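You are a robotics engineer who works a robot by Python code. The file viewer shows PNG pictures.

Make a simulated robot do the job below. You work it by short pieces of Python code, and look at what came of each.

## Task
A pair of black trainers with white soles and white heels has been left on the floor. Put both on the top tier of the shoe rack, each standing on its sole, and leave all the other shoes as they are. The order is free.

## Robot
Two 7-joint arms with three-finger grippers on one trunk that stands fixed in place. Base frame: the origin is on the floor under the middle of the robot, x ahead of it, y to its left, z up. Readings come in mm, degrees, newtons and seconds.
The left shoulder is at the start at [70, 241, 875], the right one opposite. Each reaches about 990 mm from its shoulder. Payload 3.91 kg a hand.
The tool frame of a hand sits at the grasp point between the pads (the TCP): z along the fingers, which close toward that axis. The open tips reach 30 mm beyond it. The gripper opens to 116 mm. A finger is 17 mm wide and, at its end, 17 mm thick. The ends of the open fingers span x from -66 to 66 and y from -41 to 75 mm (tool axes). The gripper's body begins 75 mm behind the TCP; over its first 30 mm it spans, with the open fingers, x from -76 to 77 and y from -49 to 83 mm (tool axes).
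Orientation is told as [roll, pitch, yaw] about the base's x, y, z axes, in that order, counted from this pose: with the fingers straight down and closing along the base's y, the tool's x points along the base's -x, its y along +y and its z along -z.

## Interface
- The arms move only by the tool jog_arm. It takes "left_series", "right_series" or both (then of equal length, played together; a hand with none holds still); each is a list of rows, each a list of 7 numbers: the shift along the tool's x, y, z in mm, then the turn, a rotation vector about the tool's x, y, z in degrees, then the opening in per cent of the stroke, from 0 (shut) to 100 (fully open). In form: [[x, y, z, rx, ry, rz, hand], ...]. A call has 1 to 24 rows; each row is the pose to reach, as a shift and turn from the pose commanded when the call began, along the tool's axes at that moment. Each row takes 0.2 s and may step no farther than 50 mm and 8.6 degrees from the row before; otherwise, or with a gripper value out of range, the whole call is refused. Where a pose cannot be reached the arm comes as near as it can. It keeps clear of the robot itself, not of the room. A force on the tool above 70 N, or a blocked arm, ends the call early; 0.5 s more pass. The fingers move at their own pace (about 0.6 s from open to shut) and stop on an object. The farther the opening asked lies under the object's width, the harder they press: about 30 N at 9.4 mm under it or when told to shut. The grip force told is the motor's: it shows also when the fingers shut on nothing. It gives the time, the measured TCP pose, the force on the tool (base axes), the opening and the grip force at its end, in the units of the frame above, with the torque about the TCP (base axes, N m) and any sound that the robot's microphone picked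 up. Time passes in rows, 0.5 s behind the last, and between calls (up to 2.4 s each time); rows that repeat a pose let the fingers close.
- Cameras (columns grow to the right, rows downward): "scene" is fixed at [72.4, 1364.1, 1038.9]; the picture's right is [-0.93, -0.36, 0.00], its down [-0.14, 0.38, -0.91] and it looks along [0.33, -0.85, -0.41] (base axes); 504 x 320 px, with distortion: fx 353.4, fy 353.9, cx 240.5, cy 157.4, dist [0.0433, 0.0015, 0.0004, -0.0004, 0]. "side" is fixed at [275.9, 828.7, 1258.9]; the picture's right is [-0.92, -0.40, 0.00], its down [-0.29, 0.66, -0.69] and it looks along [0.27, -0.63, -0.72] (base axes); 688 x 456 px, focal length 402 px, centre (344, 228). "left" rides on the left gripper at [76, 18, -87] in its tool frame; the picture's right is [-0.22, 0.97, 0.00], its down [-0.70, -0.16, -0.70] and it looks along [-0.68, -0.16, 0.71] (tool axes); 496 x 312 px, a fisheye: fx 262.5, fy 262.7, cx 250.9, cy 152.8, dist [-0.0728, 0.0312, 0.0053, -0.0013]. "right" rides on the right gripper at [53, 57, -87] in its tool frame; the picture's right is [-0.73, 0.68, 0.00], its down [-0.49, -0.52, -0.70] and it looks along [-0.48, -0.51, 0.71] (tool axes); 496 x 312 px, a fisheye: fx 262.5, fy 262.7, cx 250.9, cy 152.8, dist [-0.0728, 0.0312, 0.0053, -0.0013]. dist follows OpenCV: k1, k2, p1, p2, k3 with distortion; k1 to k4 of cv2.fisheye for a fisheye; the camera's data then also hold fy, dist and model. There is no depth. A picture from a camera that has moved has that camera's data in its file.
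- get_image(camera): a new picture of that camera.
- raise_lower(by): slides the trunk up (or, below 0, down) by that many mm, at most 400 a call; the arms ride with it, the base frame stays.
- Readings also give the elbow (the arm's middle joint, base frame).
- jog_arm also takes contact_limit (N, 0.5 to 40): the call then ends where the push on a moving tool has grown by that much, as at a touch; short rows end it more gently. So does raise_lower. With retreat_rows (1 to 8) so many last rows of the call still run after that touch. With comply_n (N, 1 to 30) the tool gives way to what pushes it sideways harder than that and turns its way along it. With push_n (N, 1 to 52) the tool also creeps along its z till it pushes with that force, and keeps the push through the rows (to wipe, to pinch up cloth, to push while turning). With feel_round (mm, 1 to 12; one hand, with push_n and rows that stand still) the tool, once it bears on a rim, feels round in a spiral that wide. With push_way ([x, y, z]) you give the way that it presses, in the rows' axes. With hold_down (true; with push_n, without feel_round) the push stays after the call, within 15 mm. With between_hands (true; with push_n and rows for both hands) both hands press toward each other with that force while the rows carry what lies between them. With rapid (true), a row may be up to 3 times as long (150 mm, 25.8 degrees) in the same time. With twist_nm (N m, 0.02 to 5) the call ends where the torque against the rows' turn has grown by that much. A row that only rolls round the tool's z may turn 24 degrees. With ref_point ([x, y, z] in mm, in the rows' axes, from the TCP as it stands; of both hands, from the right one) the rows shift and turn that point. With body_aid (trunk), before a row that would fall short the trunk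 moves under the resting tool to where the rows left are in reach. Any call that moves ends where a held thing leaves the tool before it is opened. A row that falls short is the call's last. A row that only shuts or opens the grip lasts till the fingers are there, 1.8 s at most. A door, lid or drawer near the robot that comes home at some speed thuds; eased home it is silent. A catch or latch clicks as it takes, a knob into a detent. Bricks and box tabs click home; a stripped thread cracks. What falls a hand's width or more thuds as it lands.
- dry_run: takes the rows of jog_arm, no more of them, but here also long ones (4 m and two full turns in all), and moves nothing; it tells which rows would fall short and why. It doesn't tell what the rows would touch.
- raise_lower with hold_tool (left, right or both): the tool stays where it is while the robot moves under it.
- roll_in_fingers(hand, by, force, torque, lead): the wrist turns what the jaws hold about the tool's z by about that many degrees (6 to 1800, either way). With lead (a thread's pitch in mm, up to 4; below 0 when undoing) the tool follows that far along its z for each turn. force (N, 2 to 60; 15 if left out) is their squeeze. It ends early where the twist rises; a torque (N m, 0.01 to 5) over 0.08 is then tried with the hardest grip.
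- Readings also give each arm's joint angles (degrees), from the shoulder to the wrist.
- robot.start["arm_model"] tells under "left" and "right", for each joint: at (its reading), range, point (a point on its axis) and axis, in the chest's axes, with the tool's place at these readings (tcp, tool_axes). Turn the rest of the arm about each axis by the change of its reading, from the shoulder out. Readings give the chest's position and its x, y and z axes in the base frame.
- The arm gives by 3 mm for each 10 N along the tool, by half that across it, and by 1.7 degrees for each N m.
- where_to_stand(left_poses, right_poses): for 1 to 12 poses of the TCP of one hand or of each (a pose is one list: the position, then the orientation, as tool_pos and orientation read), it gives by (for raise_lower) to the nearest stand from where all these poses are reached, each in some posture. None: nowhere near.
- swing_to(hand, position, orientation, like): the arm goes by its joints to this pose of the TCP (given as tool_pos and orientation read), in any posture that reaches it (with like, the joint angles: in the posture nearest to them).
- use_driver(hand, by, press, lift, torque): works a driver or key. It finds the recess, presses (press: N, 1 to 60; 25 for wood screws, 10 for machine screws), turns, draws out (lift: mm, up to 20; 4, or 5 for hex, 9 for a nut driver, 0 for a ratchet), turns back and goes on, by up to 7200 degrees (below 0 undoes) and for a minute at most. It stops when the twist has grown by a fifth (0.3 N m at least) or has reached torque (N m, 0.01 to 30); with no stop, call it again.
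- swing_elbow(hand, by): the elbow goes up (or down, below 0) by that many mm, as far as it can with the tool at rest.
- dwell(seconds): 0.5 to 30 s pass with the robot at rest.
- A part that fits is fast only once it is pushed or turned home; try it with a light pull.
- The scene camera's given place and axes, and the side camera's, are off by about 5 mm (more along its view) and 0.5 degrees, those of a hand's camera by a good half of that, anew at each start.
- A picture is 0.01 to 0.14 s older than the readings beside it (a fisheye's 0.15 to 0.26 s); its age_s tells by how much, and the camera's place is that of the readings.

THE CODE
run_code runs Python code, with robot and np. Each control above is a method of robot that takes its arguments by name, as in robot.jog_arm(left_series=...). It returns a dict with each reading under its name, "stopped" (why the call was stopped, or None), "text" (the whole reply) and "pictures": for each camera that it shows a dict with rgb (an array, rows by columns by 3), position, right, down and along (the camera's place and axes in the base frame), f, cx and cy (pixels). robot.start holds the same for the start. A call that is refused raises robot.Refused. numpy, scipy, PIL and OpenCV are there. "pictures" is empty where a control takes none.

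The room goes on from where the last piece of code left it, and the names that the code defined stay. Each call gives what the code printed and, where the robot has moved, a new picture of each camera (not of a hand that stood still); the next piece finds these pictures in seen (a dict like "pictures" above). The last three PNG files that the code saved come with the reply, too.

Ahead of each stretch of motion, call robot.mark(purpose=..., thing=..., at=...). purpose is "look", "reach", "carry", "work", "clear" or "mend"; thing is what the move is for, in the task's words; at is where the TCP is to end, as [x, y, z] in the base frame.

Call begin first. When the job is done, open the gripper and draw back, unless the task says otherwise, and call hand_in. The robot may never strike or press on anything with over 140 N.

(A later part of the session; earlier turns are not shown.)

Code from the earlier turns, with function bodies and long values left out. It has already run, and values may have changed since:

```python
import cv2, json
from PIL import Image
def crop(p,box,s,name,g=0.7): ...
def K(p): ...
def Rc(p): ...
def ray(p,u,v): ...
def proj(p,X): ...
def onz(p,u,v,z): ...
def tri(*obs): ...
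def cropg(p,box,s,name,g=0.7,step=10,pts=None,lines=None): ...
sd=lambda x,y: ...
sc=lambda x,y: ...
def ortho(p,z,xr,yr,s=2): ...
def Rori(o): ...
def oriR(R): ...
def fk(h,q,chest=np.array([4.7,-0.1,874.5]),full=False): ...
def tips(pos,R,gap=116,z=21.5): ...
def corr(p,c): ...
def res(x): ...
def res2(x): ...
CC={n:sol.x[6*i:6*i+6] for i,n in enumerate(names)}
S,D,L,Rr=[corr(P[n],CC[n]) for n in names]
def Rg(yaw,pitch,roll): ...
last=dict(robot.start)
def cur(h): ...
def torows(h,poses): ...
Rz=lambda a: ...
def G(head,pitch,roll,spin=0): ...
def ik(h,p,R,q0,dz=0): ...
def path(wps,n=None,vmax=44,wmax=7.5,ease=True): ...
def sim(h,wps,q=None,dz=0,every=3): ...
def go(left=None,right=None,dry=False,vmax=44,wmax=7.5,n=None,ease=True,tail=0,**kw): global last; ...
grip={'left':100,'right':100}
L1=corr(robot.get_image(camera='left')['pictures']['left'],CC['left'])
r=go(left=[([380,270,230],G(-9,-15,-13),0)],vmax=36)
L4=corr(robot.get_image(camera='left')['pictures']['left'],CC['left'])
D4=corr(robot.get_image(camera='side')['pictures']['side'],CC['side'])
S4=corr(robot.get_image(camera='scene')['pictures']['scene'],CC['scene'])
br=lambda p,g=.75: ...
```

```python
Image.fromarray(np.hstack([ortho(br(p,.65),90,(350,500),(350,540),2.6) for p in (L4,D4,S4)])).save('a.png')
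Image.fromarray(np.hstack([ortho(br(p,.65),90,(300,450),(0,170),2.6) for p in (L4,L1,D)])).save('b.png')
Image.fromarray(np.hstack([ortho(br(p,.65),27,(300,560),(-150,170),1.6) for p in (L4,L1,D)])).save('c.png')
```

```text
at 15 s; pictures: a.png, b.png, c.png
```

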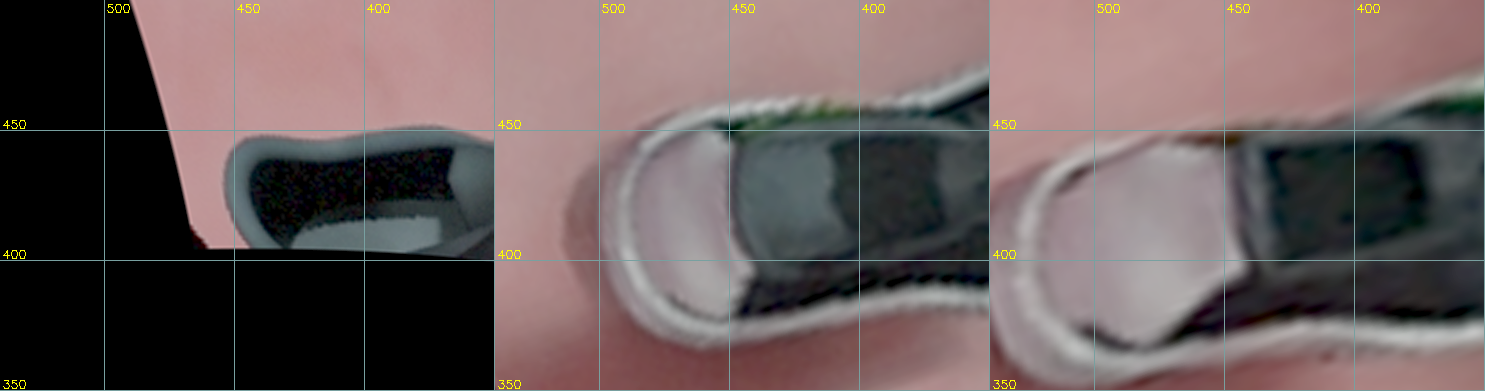

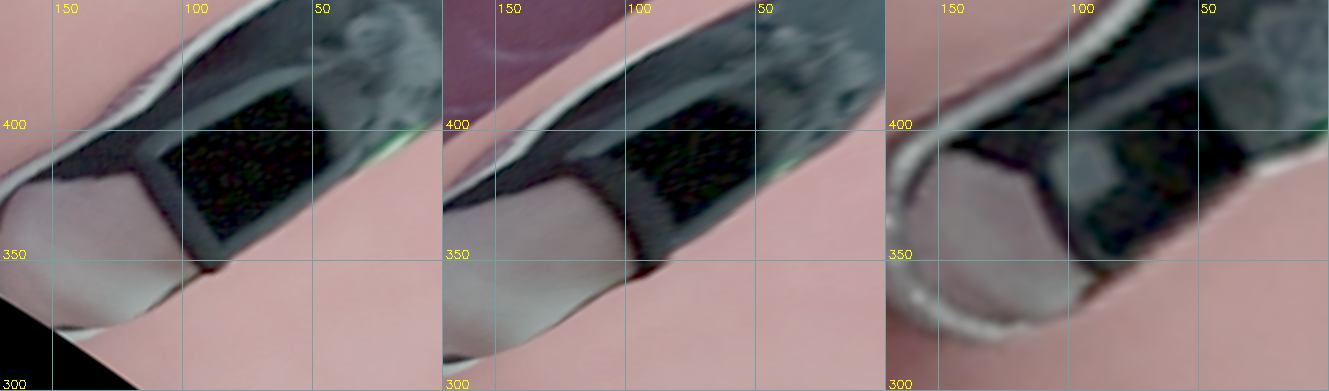

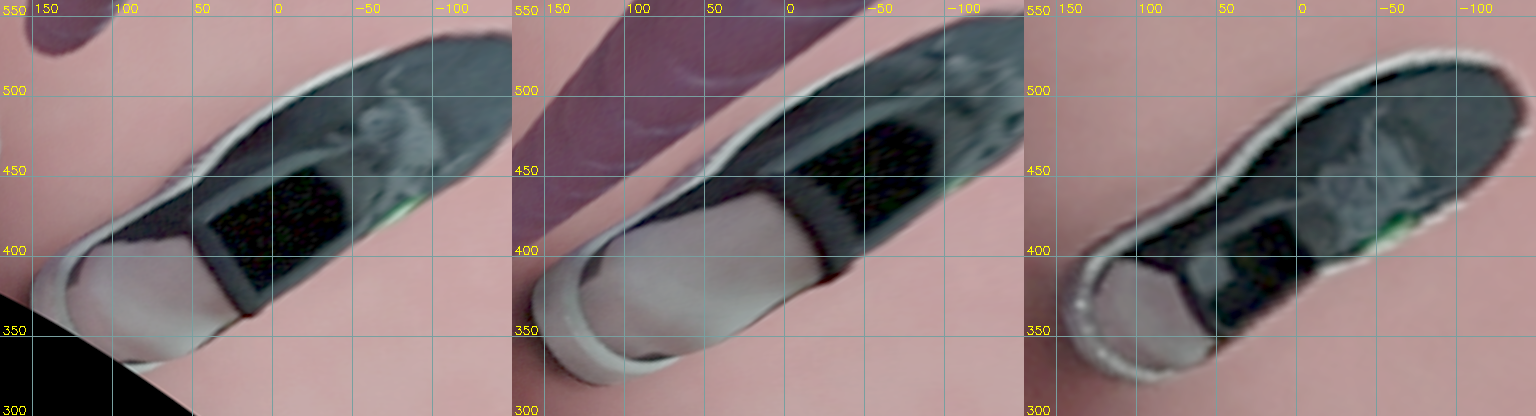

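```python
RA=G(-84,17,0,30); gA=np.array([421,465,64.]); preA=gA-88*RA[:,2]; print(preA,tips(gA,RA,58).round())
RP=G(0,15,0,30)
q,_=sim('left',[(*cur('left'),0),([420,410,195],G(-75,13,0,30),50),(preA,RA,50),(gA,RA,50)],every=5)
q,_=sim('left',[(gA,RA,0),([415,450,300],G(-75,17,0,30),0),([425,370,570],G(-60,15,0,30),0),([470,260,735],G(-25,10,0,30),0),([725,215,735],G(0,10,0,30),0),([730,215,686],RP,0)],q)
W=[([420,410,195],G(-75,13,0,30),50),(preA,RA,50)]
go(left=W,dry=True)
```

```text
[423.68938252 439.41223455 148.15481852] [[451. 492.  49.]
 [386. 486.  49.]
 [424. 436.  32.]]
[389. 290. 227.] [ 86.  34.  14. 103. -12.  19. -48.] 0.0 elb [380. 440. 822.] wr [359. 333. 446.]
[418. 400. 200.] [ 84.   6. -11.  88.  -2.   2. -46.] 0.0 elb [434. 282. 804.] wr [432. 358. 420.]
[421. 465.  64.] [ 57.   7. -15.  52.  -2.  -8. -46.] 0.0 elb [362. 294. 650.] wr [428. 400. 279.]
[419. 464. 106.] [ 65.   6. -16.  65.  -3.  -3. -47.] 0.0 elb [393. 287. 695.] wr [428. 399. 322.]
[415. 456. 234.] [ 86.   4. -17.  91.  -4.   3. -48.] 0.0 elb [437. 277. 823.] wr [430. 392. 449.]
[416. 440. 360.] [106.   3. -18. 110.  -3.  -0. -47.] 0.0 elb [434. 267. 951.] wr [435. 379. 576.]
[420. 405. 483.] [126.  -2. -18. 122.   2. -11. -42.] 0.0 elb [ 388.  237. 1070.] wr [444. 348. 699.]
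[428. 356. 600.] [145.  -8. -15. 127.  12. -31. -31.] 0.0 elb [ 306.  196. 1160.] wr [459. 309. 818.]
[448. 291. 705.] [159. -14. -11. 124.  27. -55.  -8.] 0.0 elb [ 229.  155. 1201.] wr [484. 264. 925.]
[522. 243. 735.] [155. -17. -10. 110.  38. -68.  16.] 0.0 elb [ 251.  137. 1184.] wr [556. 233. 957.]
[648. 223. 735.] [138. -15. -14.  82.  43. -81.  37.] 0.0 elb [ 333.  153. 1124.] wr [681. 218. 957.]
[730. 215. 686.] [ 117.   -9.  -14.   49.   47. -101.   57.] 0.0 elb [ 413.  193. 1013.] wr [788. 215. 903.]
10 rows every row is in reach
at 17 s; pictures: scene, side
```

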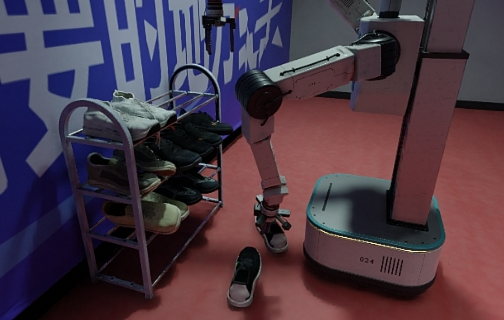

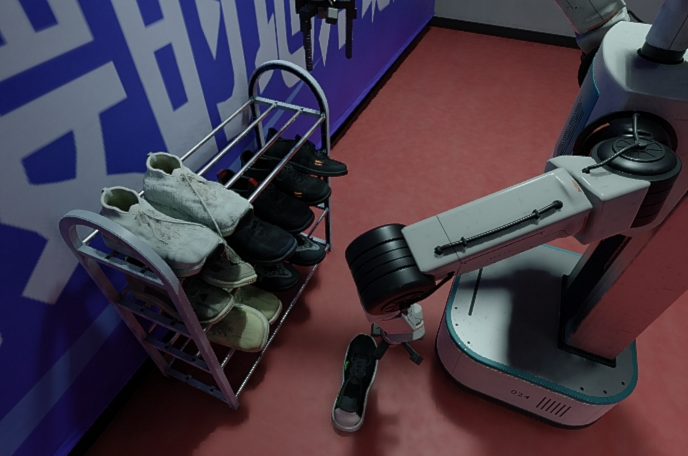

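```python
robot.mark(purpose='mend',thing='first black trainer',at=gA.tolist())
r=go(left=W)
L5=corr(robot.get_image(camera='left')['pictures']['left'],CC['left'])
T=tips(gA,RA,58); T2=tips(gA,RA,58,-40)
cropg(L5,(130,0,400,200),4,'a.png',g=.5,pts=np.vstack([T,T2]),lines=[[T[i],T2[i]] for i in range(3)],step=20)
Image.fromarray(np.hstack([ortho(br(L5,.65),z,(350,520),(300,520),2.6) for z in (90,27)])).save('b.png')
```

```text
t: 20.2
left_tool_pos: [423.5, 439.7, 147.9]
left_orientation: [8.7, 14.6, -53.1]
left_contact_force: [1.4, -0.2, -0.2]
left_torque: [0.02, 0.03, 0.01]
left_finger_gap: 57.4
left_finger_force: 0.0
left_joint angles: [73.6, 1.5, -17.3, 76.9, -3.2, 1.7, -48.4]
left_elbow: [414.3, 259.0, 740.2]
right_tool_pos: [709.8, -52.1, 853.8]
right_orientation: [-0.1, 0.1, 0.0]
right_contact_force: [0.6, 1.7, 0.3]
right_torque: [0.03, -0.02, 0.02]
right_finger_gap: 116.2
right_finger_force: 0.1
right_joint angles: [138.8, -10.3, 13.7, 59.0, 26.7, -94.0, 45.5]
right_elbow: [331.9, -168.5, 1125.9]
left joints allow a turn about the tool's z of: [210.0, -360.0]
trunk travel left (down, up): [-412.0, 428.0]
chest position: [3.2, 0.4, 875.3]
chest axes: [[1.0, -0.0001, -0.0044], [0.0001, 1.0, -0.001], [0.0044, 0.001, 1.0]]
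at 20 s; pictures: scene, left, side, a.png, b.png
```

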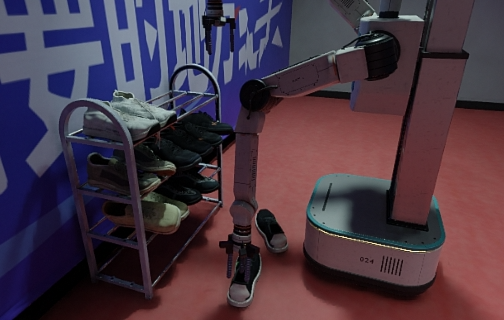

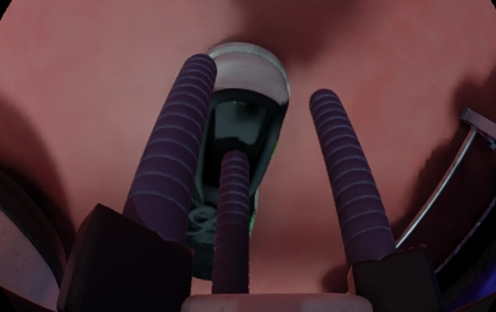

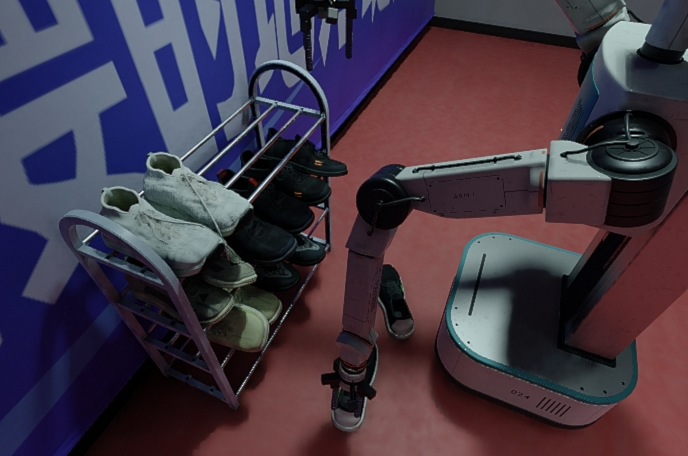

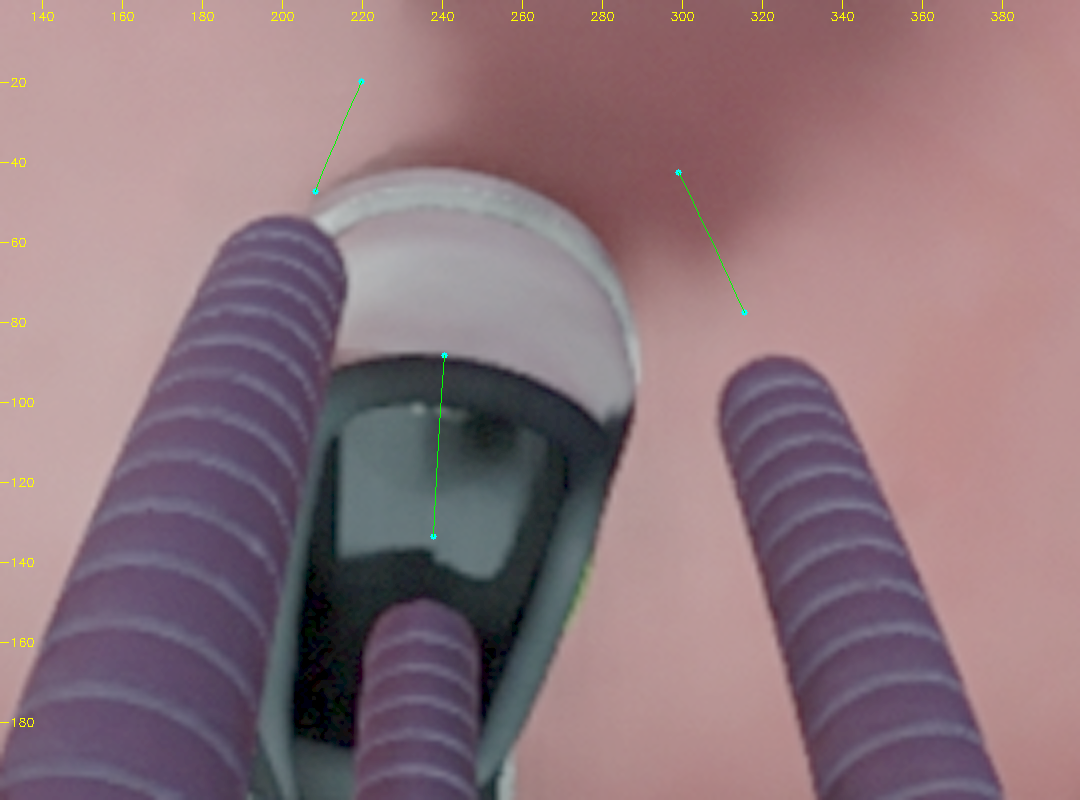

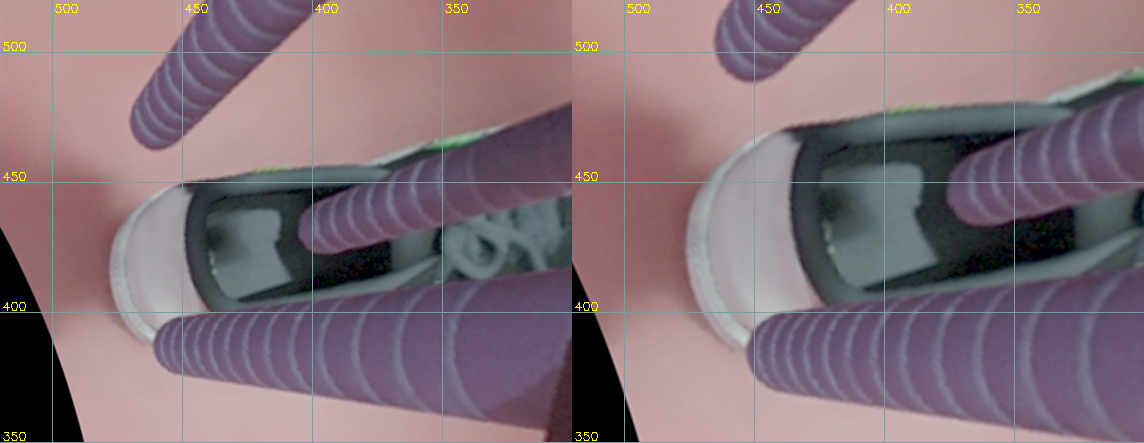

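```python
gA=np.array([421,463,61.])
robot.mark(purpose='mend',thing='first black trainer',at=gA.tolist())
r=go(left=[(gA,RA,50)],n=5,ease=False,contact_limit=5)
```

```text
t: 24.4
left_tool_pos: [420.2, 459.8, 66.9]
left_orientation: [8.6, 14.6, -52.9]
left_contact_force: [-0.3, -1.1, 2.7]
left_torque: [-0.16, -0.01, -0.01]
left_finger_gap: 57.4
left_finger_force: 0.1
left_joint angles: [58.8, 6.1, -15.5, 54.5, -2.0, -6.1, -46.2]
left_elbow: [366.3, 288.9, 657.0]
right_tool_pos: [709.8, -52.1, 853.8]
right_orientation: [-0.1, 0.1, 0.0]
right_contact_force: [0.5, 0.2, -0.1]
right_torque: [0.0, 0.0, -0.04]
right_finger_gap: 116.2
right_finger_force: 0.1
right_joint angles: [138.7, -10.3, 13.7, 58.9, 26.7, -94.0, 45.5]
right_elbow: [336.3, -165.6, 1124.6]
left joints allow a turn about the tool's z of: [180.0, -270.0]
trunk travel left (down, up): [-412.0, 428.0]
chest position: [2.8, 0.3, 875.3]
chest axes: [[1.0, 0.0, -0.004], [0.0, 1.0, -0.0009], [0.004, 0.0009, 1.0]]
stopped in row 5 (left hand): the force on the tool changed by as much as was asked; the commanded pose now lies on the row's line, as far along as the tool got
at 24 s; pictures: scene, left, side
```

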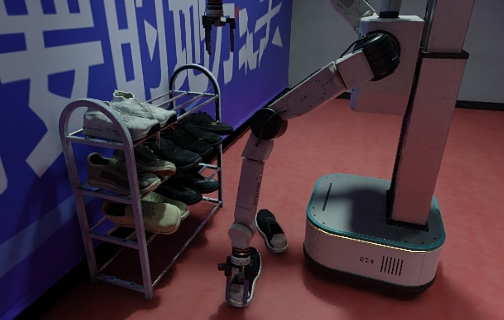

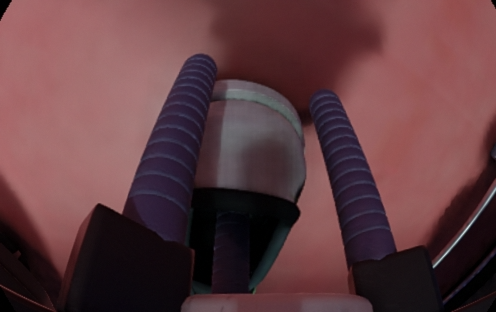

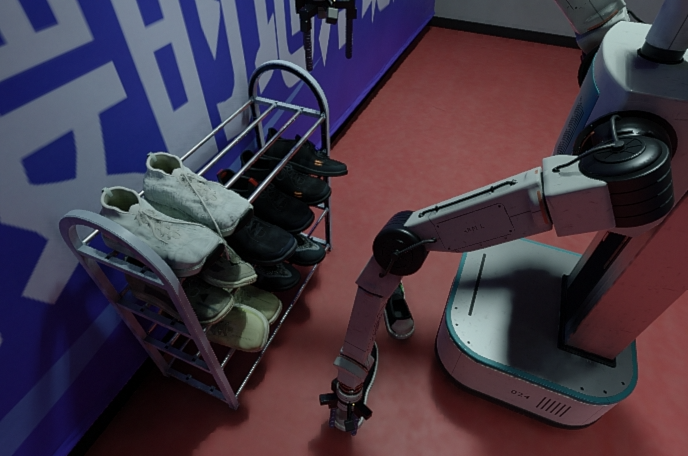

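```python
L6=corr(seen['left'],CC['left']); pose6=cur('left'); S6=corr(seen['scene'],CC['scene'])
r=robot.jog_arm(left_series=[[0,0,0,0,0,0,27],[0,0,3,0,0,0,20],[0,0,3,0,0,0,0]]); last.update(r); grip['left']=0; print(r['text'])
```

```text
t: 25.8
left_tool_pos: [421.2, 461.9, 62.2]
left_orientation: [8.8, 14.8, -52.8]
left_contact_force: [-0.8, -1.3, 1.4]
left_torque: [-0.07, -0.07, 0.0]
left_finger_gap: 22.1
left_finger_force: 29.3
left_joint angles: [57.7, 6.0, -15.9, 52.8, -1.6, -7.1, -45.5]
left_elbow: [363.4, 291.1, 653.5]
right_tool_pos: [709.8, -52.1, 853.9]
right_orientation: [-0.1, 0.1, 0.0]
right_contact_force: [0.5, 0.2, 0.1]
right_torque: [-0.02, 0.0, 0.0]
right_finger_gap: 116.2
right_finger_force: 0.1
right_joint angles: [138.7, -10.3, 13.7, 59.0, 26.7, -94.0, 45.5]
right_elbow: [336.3, -165.6, 1124.6]
left joints allow a turn about the tool's z of: [180.0, -270.0]
trunk travel left (down, up): [-412.0, 428.0]
chest position: [3.0, 0.4, 875.4]
chest axes: [[1.0, 0.0, -0.0042], [0.0, 1.0, -0.001], [0.0042, 0.001, 1.0]]
at 26 s; pictures: scene, left, side
```

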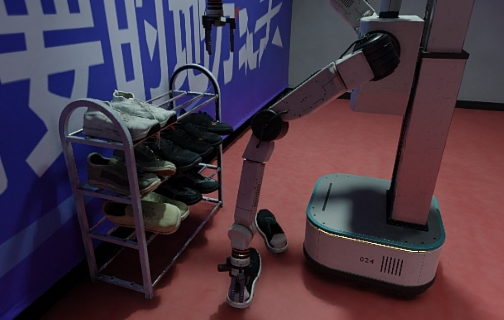

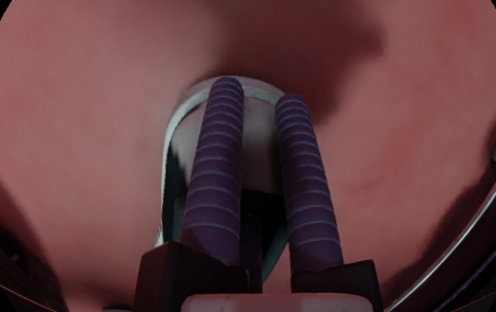

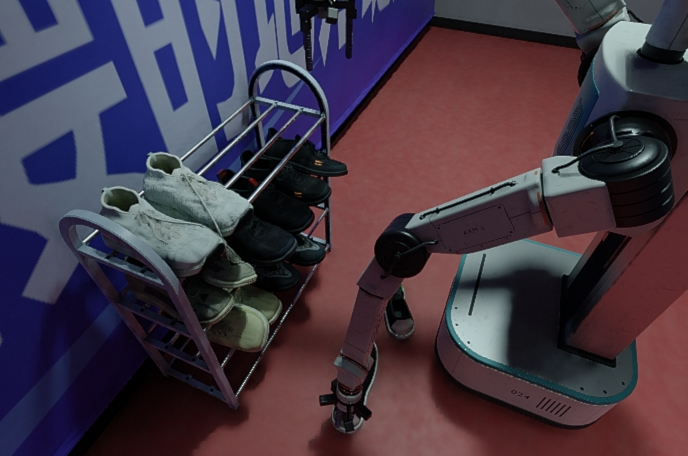

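```python
L7=corr(seen['left'],CC['left']); pose7=cur('left'); S7=corr(seen['scene'],CC['scene'])
robot.mark(purpose='carry',thing='first black trainer',at=[730,215,686])
r=go(left=[(pose7[0]+[0,0,55],pose7[1],0)],vmax=16,tail=2)
L8=corr(robot.get_image(camera='left')['pictures']['left'],CC['left']); S8=corr(robot.get_image(camera='scene')['pictures']['scene'],CC['scene'])
def strip(ps,box,s,name,g=.6):
    Image.fromarray(np.hstack([(255*(cv2.resize(p['rgb'][box[1]:box[3],box[0]:box[2]],None,fx=s,fy=s,interpolation=cv2.INTER_CUBIC)/255.)**g).astype(np.uint8) for p in ps])).save(name)
strip([L6,L7,L8],(130,50,370,312),2,'a.png'); strip([S6,S7,S8],(205,215,280,315),6,'b.png')
```

```text
t: 27.5
left_tool_pos: [420.4, 463.2, 119.5]
left_orientation: [8.7, 15.1, -52.9]
left_contact_force: [-0.5, 1.0, -3.3]
left_mean force: [0.21, -0.3, -3.03]
left_torque: [0.45, 0.07, -0.01]
left_finger_gap: 21.5
left_finger_force: 29.9
left_joint angles: [68.4, 4.9, -16.5, 68.7, -4.2, -1.0, -47.9]
left_elbow: [399.9, 283.5, 709.0]
right_tool_pos: [710.0, -52.0, 853.7]
right_orientation: [-0.1, 0.1, 0.0]
right_contact_force: [0.7, -0.4, 0.1]
right_mean force: [-0.4, -0.16, 0.05]
right_torque: [0.01, -0.03, 0.02]
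right_finger_gap: 116.2
right_finger_force: 0.1
right_joint angles: [138.8, -10.3, 13.7, 59.0, 26.7, -94.0, 45.5]
right_elbow: [331.7, -166.6, 1127.2]
left joints allow a turn about the tool's z of: [200.0, -300.0]
trunk travel left (down, up): [-412.0, 428.0]
chest position: [3.3, 0.6, 875.3]
chest axes: [[1.0, 0.0, -0.0046], [0.0, 1.0, -0.0013], [0.0046, 0.0013, 1.0]]
at 28 s; pictures: scene, left, side, a.png, b.png
```

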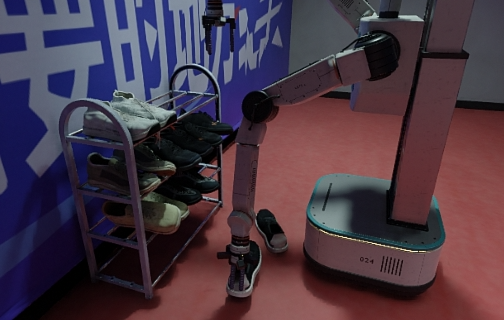

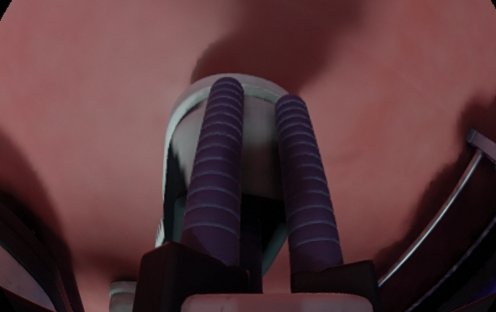

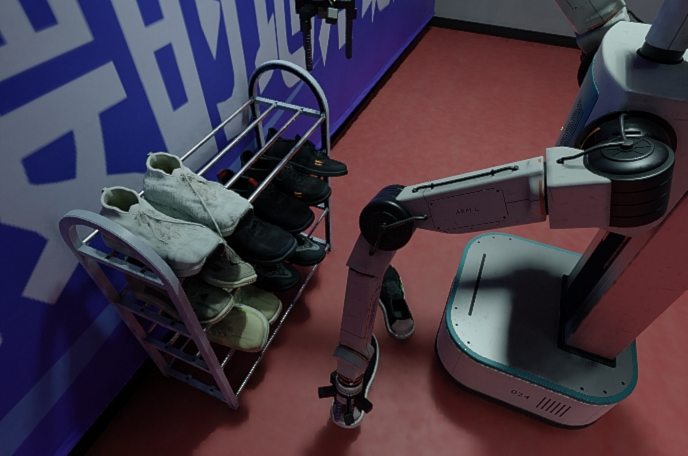

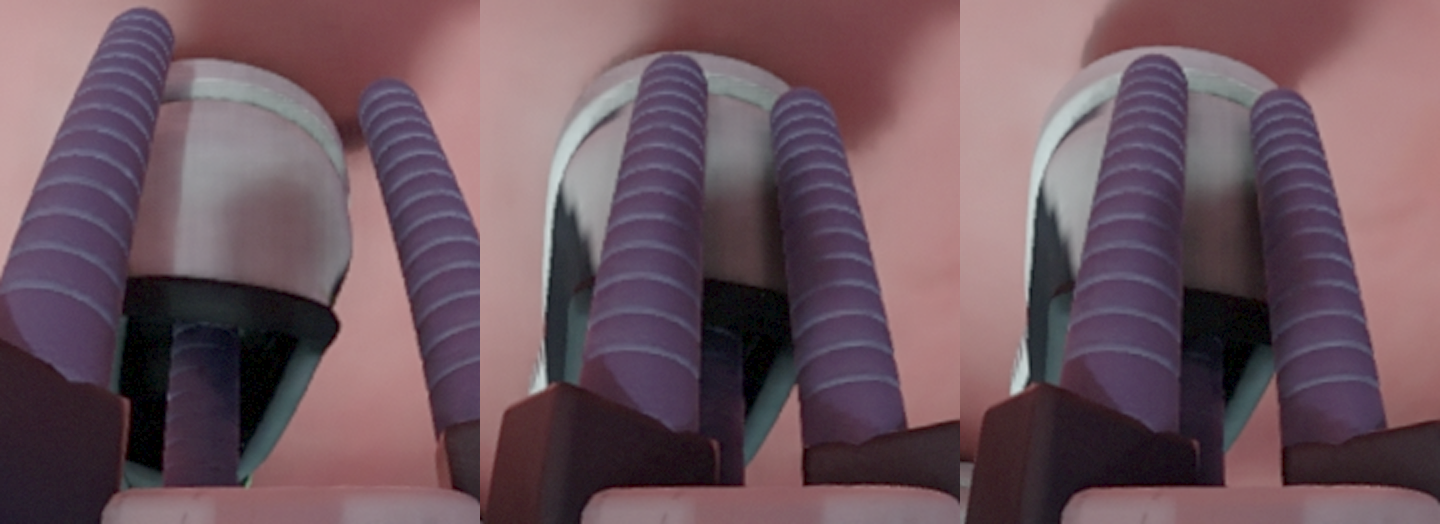

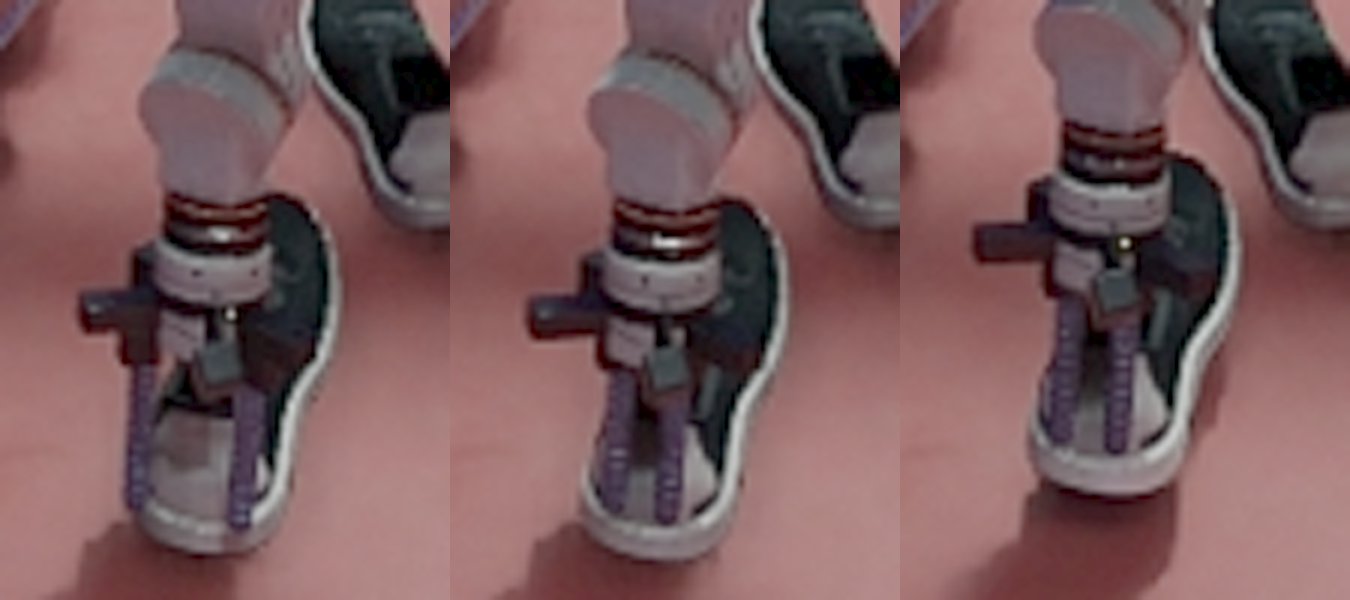

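```python
W=[([415,450,300],G(-80,14,0,30),0),([420,380,560],G(-62,12,0,30),0),([465,275,735],G(-30,10,0,30),0),([560,225,745],G(-5,9,0,30),0)]
go(left=W,dry=True,vmax=40)
ps=path([(*cur('left'),0)]+W,vmax=40)
toe_t=pose7[1].T@(np.array([460,172,0.])-pose7[0])
for p,R,g in ps: print(p.round(),(p+R@toe_t).round())
r=robot.get_image(camera='left'); L9=corr(r['pictures']['left'],CC['left']); print(r['text'][:300])
strip([L8,L9],(130,50,370,312),3,'a.png')
a,b=[cv2.cvtColor(p['rgb'],cv2.COLOR_RGB2GRAY).astype(float) for p in (L8,L9)]
print(a[190:208,250:275].mean(1).round(),b[190:208,250:275].mean(1).round(),sep='\n')
```

```text
23 rows every row is in reach
[420. 463. 132.] [458. 173.  70.]
[419. 462. 159.] [459. 172. 100.]
[417. 460. 197.] [461. 169. 143.]
[416. 457. 236.] [465. 166. 185.]
[415. 453. 274.] [470. 163. 226.]
[415. 449. 312.] [476. 159. 266.]
[415. 443. 350.] [485. 155. 306.]
[416. 435. 387.] [495. 150. 345.]
[416. 425. 425.] [507. 144. 383.]
[417. 415. 461.] [521. 137. 421.]
[418. 403. 498.] [536. 131. 459.]
[419. 390. 534.] [553. 125. 497.]
[421. 376. 570.] [572. 121. 535.]
[424. 361. 605.] [593. 117. 572.]
[429. 345. 639.] [617. 114. 607.]
[436. 327. 673.] [644. 114. 642.]
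[445. 307. 704.] [674. 117. 676.]
[457. 286. 729.] [709. 126. 702.]
[473. 267. 737.] [742. 140. 713.]
[497. 252. 741.] [780. 159. 719.]
[527. 238. 744.] [820. 181. 723.]
[549. 229. 745.] [846. 199. 724.]
[560. 225. 745.] [858. 207. 725.]
taken
[20. 19. 18. 17. 15. 12.  8.  6.  3.  2.  2.  2.  2.  2.  2.  1.  2.  2.]
[23. 22. 21. 20. 18. 15. 10.  7.  4.  2.  2.  2.  2.  2.  2.  2.  2.  2.]
at 28 s; pictures: scene, side, a.png
```

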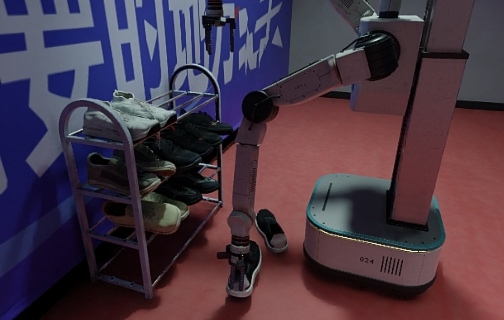

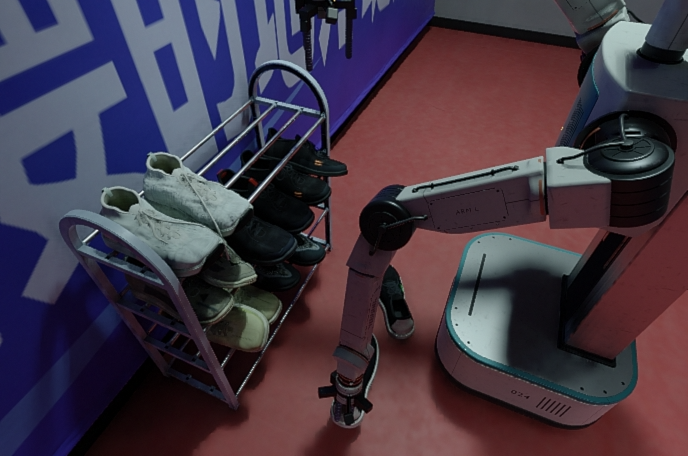

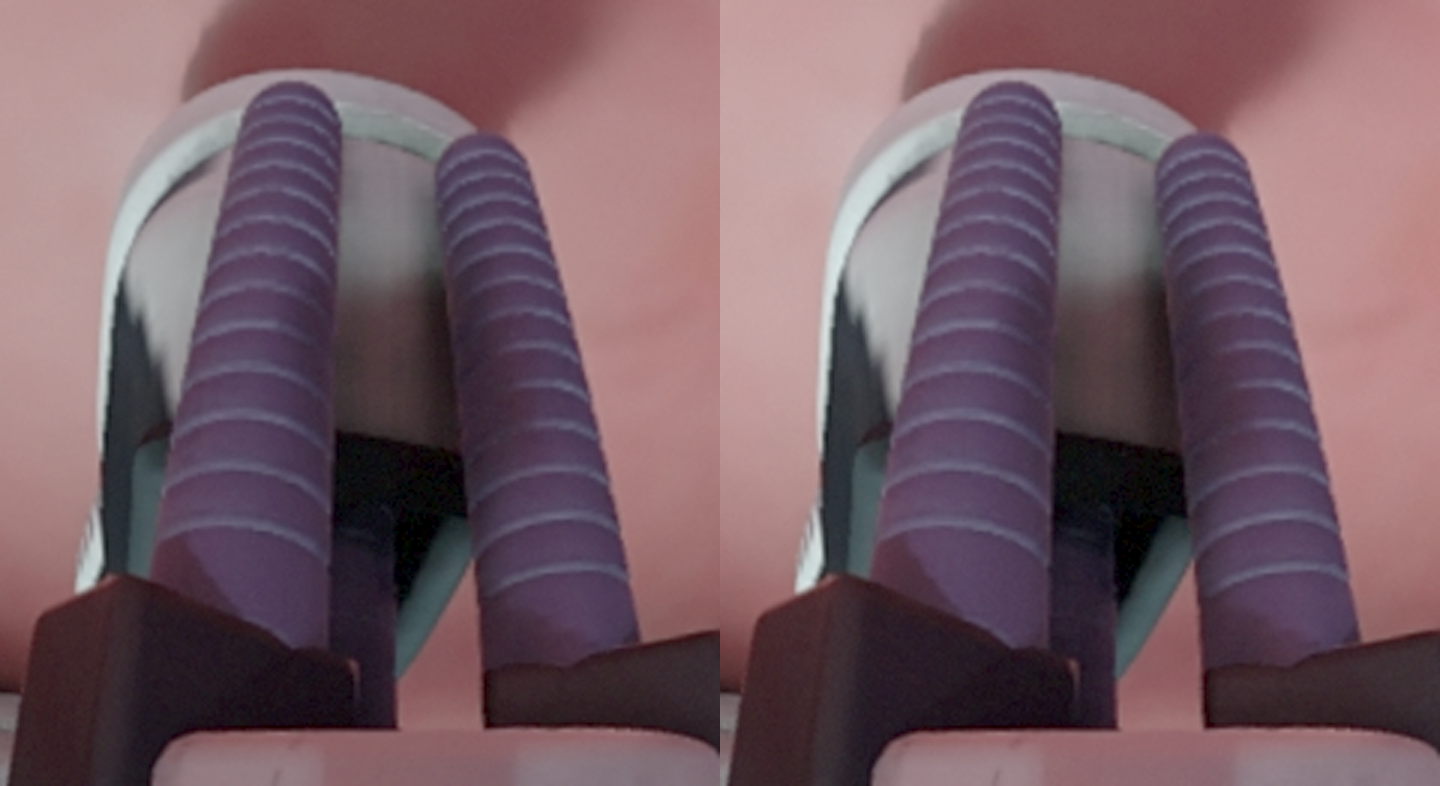

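```python
robot.mark(purpose='carry',thing='first black trainer',at=[730,215,686])
r=go(left=W,vmax=40)
def snap():
    return [corr(robot.get_image(camera=c)['pictures'][c],CC[c]) for c in ('scene','side','left','right')]
S10,D10,L10,R10=snap()
cropg(S10,(130,50,240,140),9,'a.png'); cropg(D10,(170,70,350,240),5,'b.png'); strip([L8,L10],(130,50,370,312),3,'c.png')
```

```text
t: 32.9
left_tool_pos: [560.6, 228.2, 746.5]
left_orientation: [4.1, 7.9, 25.5]
left_contact_force: [-0.5, -0.1, -3.8]
left_torque: [0.05, 0.4, 0.0]
left_finger_gap: 21.5
left_finger_force: 30.1
left_joint angles: [152.6, -11.7, -7.1, 101.9, 34.9, -72.0, 34.8]
left_elbow: [267.3, 170.0, 1180.3]
right_tool_pos: [707.9, -51.4, 853.4]
right_orientation: [-0.1, 0.1, 0.0]
right_contact_force: [1.0, -0.3, -0.6]
right_torque: [-0.04, 0.0, 0.01]
right_finger_gap: 116.2
right_finger_force: 0.0
right_joint angles: [138.8, -10.3, 13.7, 59.0, 26.7, -94.0, 45.5]
right_elbow: [333.3, -167.1, 1126.9]
left joints allow a turn about the tool's z of: [320.0, -20.0]
trunk travel left (down, up): [-412.0, 428.0]
chest position: [4.1, -0.1, 874.2]
chest axes: [[1.0, 0.0, -0.0049], [0.0, 1.0, -0.0004], [0.0049, 0.0004, 1.0]]
at 33 s; pictures: scene, left, side, a.png, b.png, c.png
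```

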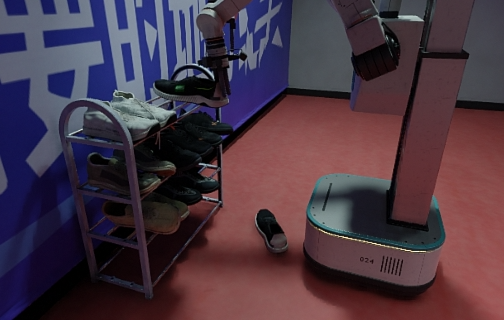

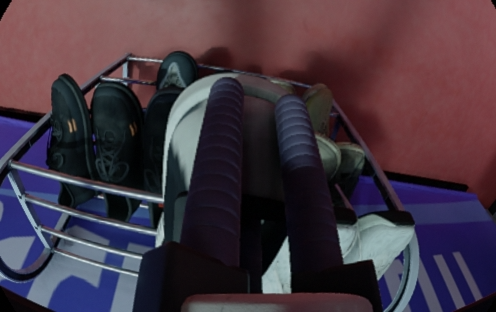

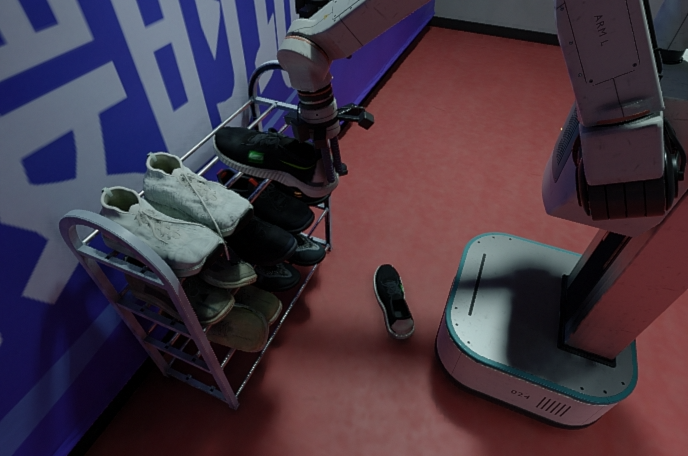

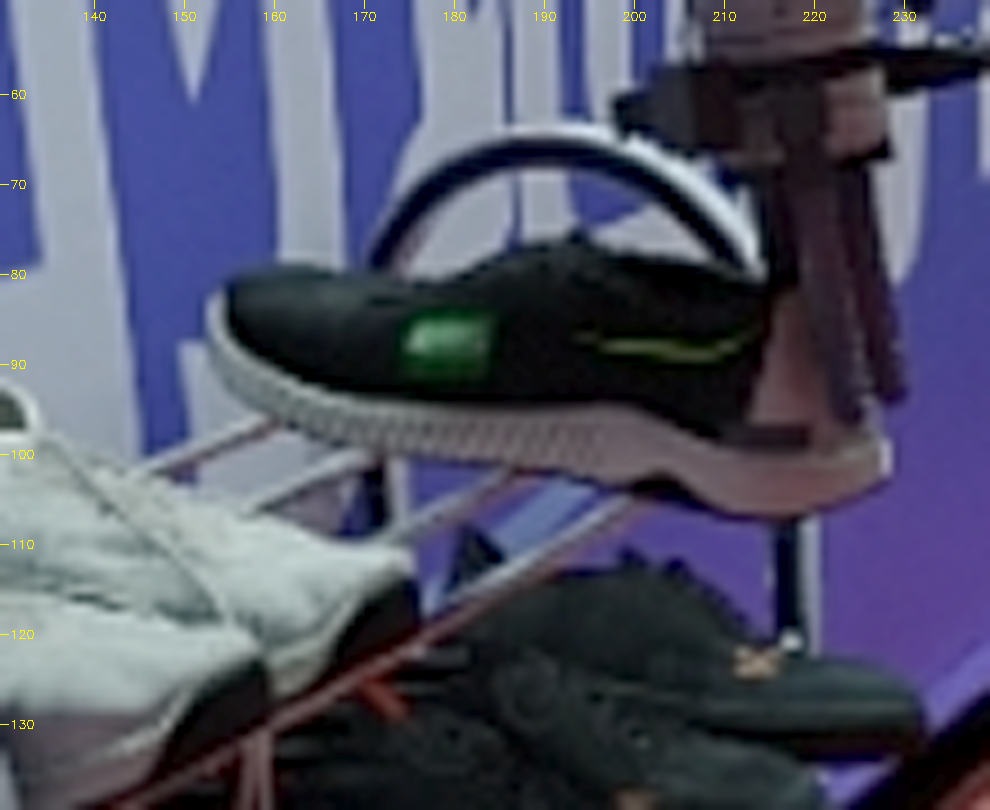

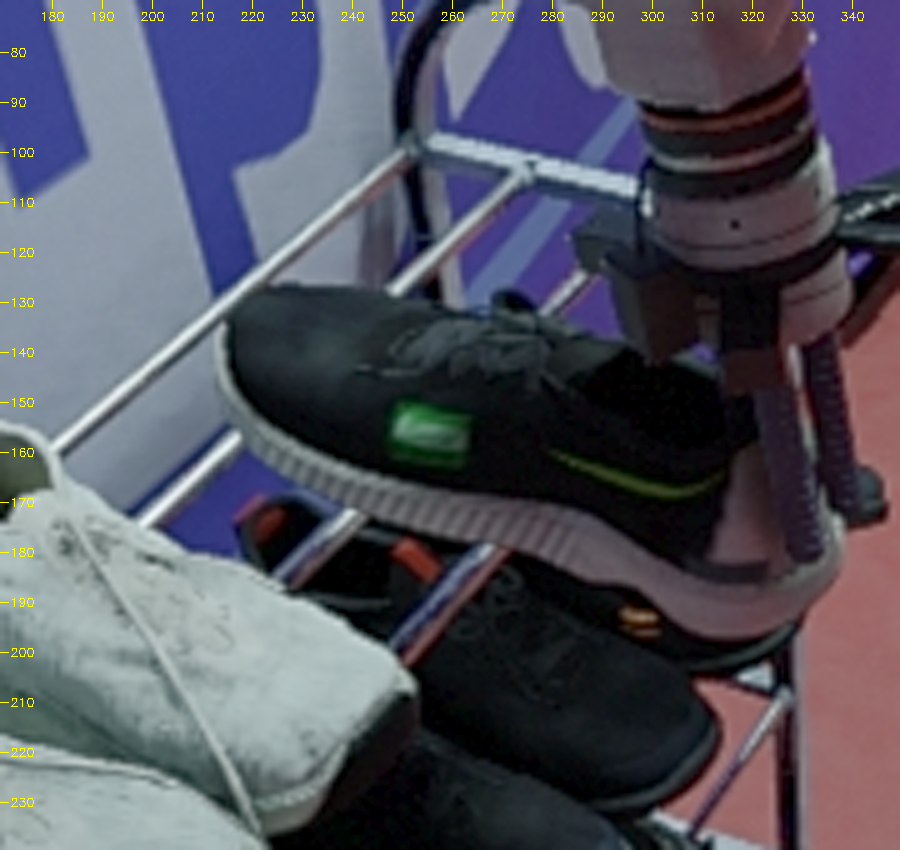

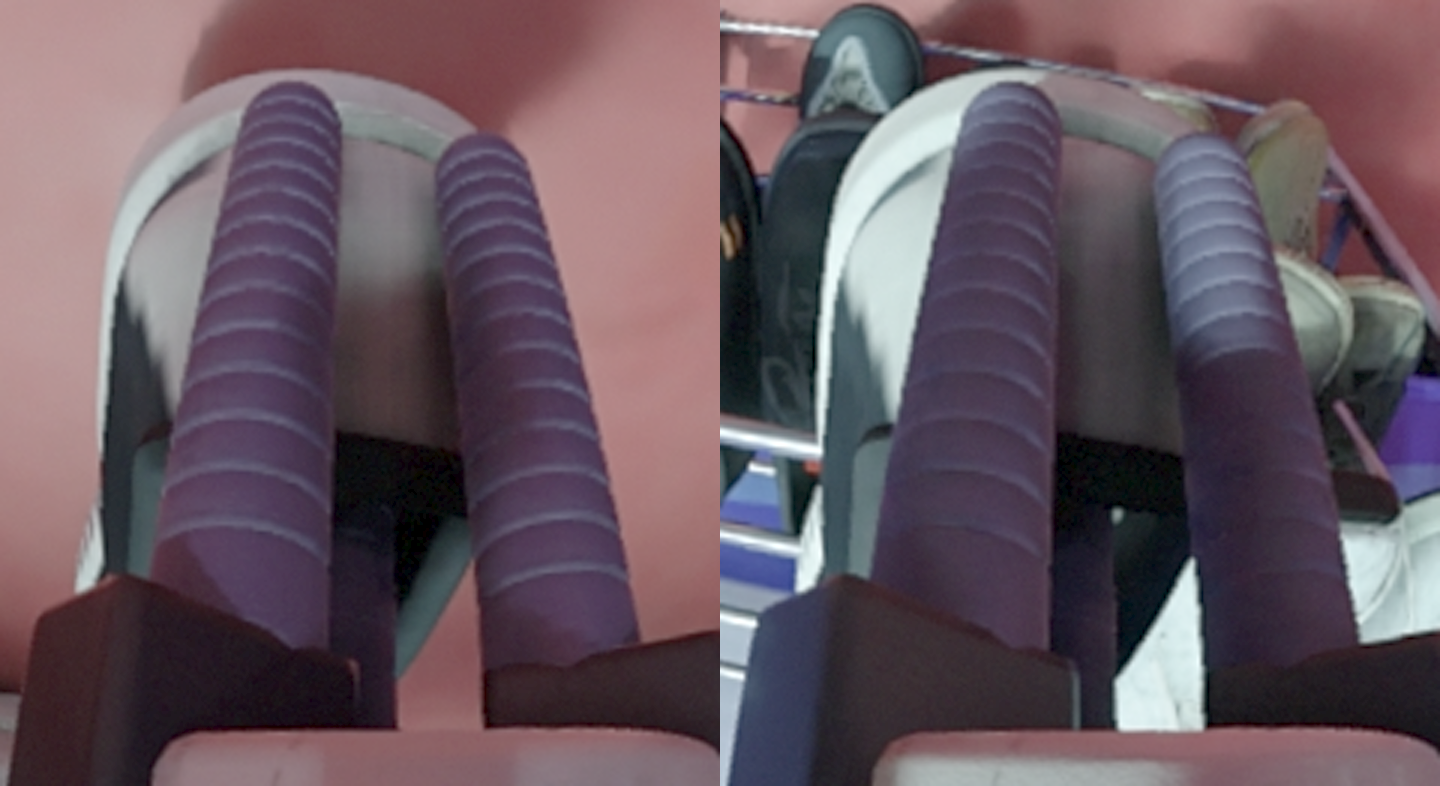

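```python
lg=tri((S10,179.3,87.2),(D10,255.8,156.3)); print('logo',lg)
print('toe',tri((S10,153.5,83),(D10,214.5,135)))
print('arch top',tri((S10,197.5,94.3),(D10,281,171)),'heel bottom',tri((S10,214,107),(D10,312,197)),'notch',tri((S10,203,102.5),(D10,290,187)))
p,R=cur('left')
lg0=onz(D4,346,365,53); print('logo on floor',lg0,'-> rigid',p+R@pose7[1].T@(lg0-pose7[0]))
t0=onz(D4,361,333,30); print('toe on floor',t0,'-> rigid',p+R@pose7[1].T@(t0-pose7[0]))
Image.fromarray(ortho(L10,617,(650,1100),(-200,580),1.5)).save('a.png')
Image.fromarray(ortho(L,650,(650,1100),(100,580),1.5)).save('b.png')
Image.fromarray(R10['rgb']).save('c.png')
```

```text
logo (array([716.8, 260.1, 741.9]), [0.2, 0.2])
toe (array([846.2, 226.8, 739.8]), [0.2, 0.2])
arch top (array([651.1, 261.3, 723.4]), [5.6, 5.6]) heel bottom (array([579.1, 272.6, 686.5]), [1.8, 1.8]) notch (array([624.1, 275.3, 699.8]), [5.8, 5.8])
logo on floor [478.96829    310.25743766  53.        ] -> rigid [720.08205287 256.64493922 759.67733995]
toe on floor [480.62600709 176.69870624  30.        ] -> rigid [853.50096275 233.04822662 756.17414076]
at 33 s; pictures: a.png, b.png, c.png
```

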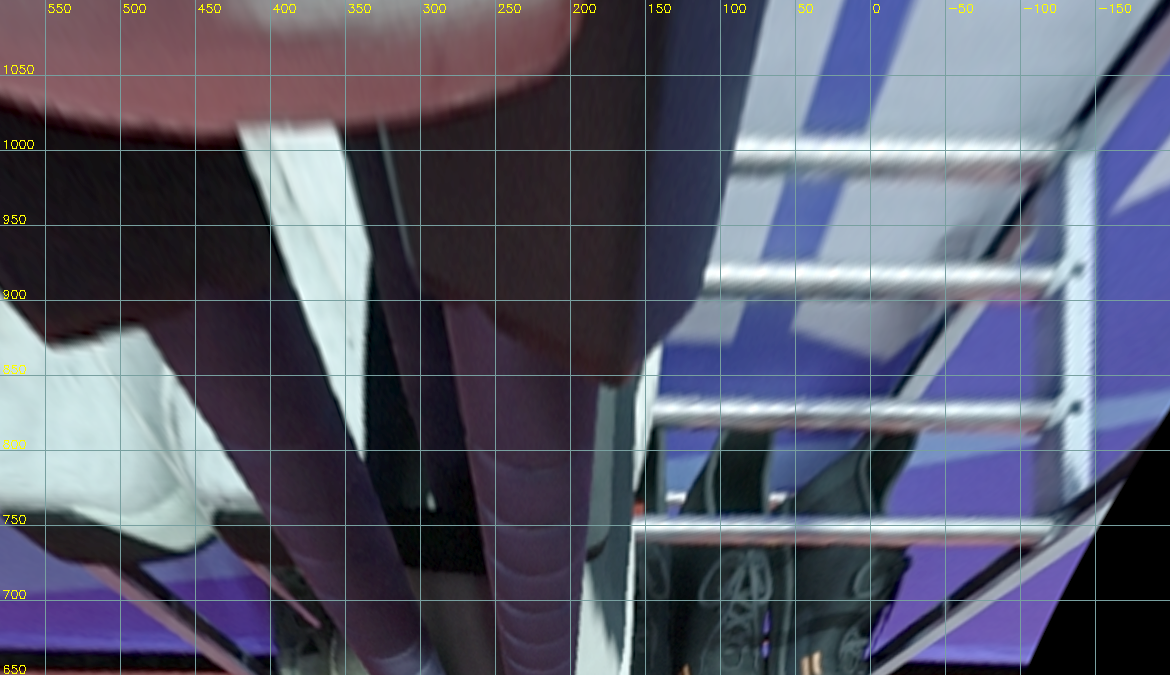

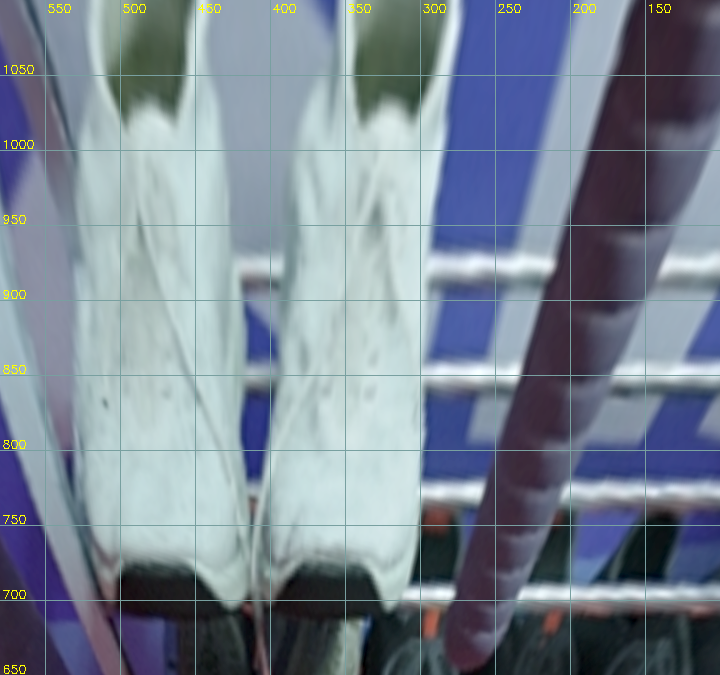

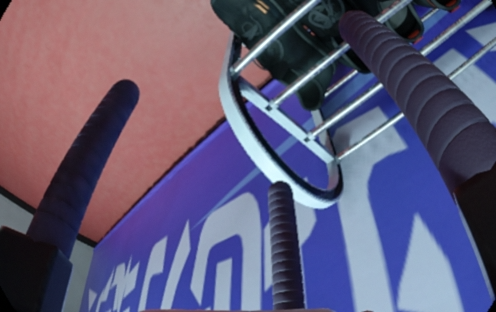

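```python
RP=G(-2,12.5,0,30)
robot.mark(purpose='carry',thing='first black trainer',at=[732,212,685])
r=go(left=[([680,213,732],G(-3,11,0,30),0),([732,212,702],RP,0)],vmax=36)
if not r['stopped']:
    r=go(left=[([732,212,675],RP,0)],n=7,ease=False,contact_limit=3)
S11,D11,L11,R11=snap()
cropg(S11,(100,60,220,150),8,'a.png'); cropg(D11,(140,90,320,240),5,'b.png')
```

```text
t: 34.8
left_tool_pos: [731.2, 212.1, 701.5]
left_orientation: [6.4, 10.5, 28.6]
left_contact_force: [0.3, 0.7, -3.6]
left_torque: [-0.01, 0.46, 0.01]
left_finger_gap: 21.5
left_finger_force: 29.9
left_joint angles: [121.7, -7.1, -7.9, 54.1, 39.1, -96.1, 55.1]
left_elbow: [401.4, 199.2, 1039.0]
right_tool_pos: [707.9, -51.2, 853.6]
right_orientation: [-0.1, 0.1, 0.0]
right_contact_force: [0.7, 0.4, 0.4]
right_torque: [0.0, 0.01, 0.0]
right_finger_gap: 116.2
right_finger_force: 0.1
right_joint angles: [139.0, -10.3, 13.7, 59.3, 26.6, -93.9, 45.5]
right_elbow: [333.8, -167.6, 1129.1]
left joints allow a turn about the tool's z of: [300.0, -120.0]
trunk travel left (down, up): [-412.0, 428.0]
chest position: [5.6, 0.9, 873.6]
chest axes: [[1.0, 0.0, -0.0057], [0.0, 1.0, -0.0005], [0.0057, 0.0005, 1.0]]
t: 36.8
left_tool_pos: [729.4, 211.1, 683.6]
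left_orientation: [6.3, 10.6, 28.5]
left_contact_force: [-0.1, -0.5, -2.8]
left_torque: [0.06, 0.41, -0.03]
left_finger_gap: 22.1
left_finger_force: 29.5
left_joint angles: [120.5, -7.1, -7.9, 54.8, 38.4, -93.8, 53.9]
left_elbow: [401.9, 200.3, 1037.1]
right_tool_pos: [707.9, -51.3, 853.6]
right_orientation: [-0.1, 0.1, 0.0]
right_contact_force: [-0.2, 0.2, 0.3]
right_torque: [-0.02, -0.01, 0.03]
right_finger_gap: 116.2
right_finger_force: 0.1
right_joint angles: [138.9, -10.3, 13.7, 59.2, 26.7, -93.9, 45.5]
right_elbow: [332.5, -165.5, 1127.8]
left joints allow a turn about the tool's z of: [300.0, -120.0]
trunk travel left (down, up): [-411.0, 429.0]
chest position: [5.4, 0.9, 873.5]
chest axes: [[1.0, 0.0, -0.0054], [0.0, 1.0, -0.0005], [0.0054, 0.0005, 1.0]]
stopped in row 7 (left hand): the force on the tool changed by as much as was asked; the commanded pose now lies on the row's line, as far along as the tool got
at 37 s; pictures: scene, left, side, a.png, b.png
```

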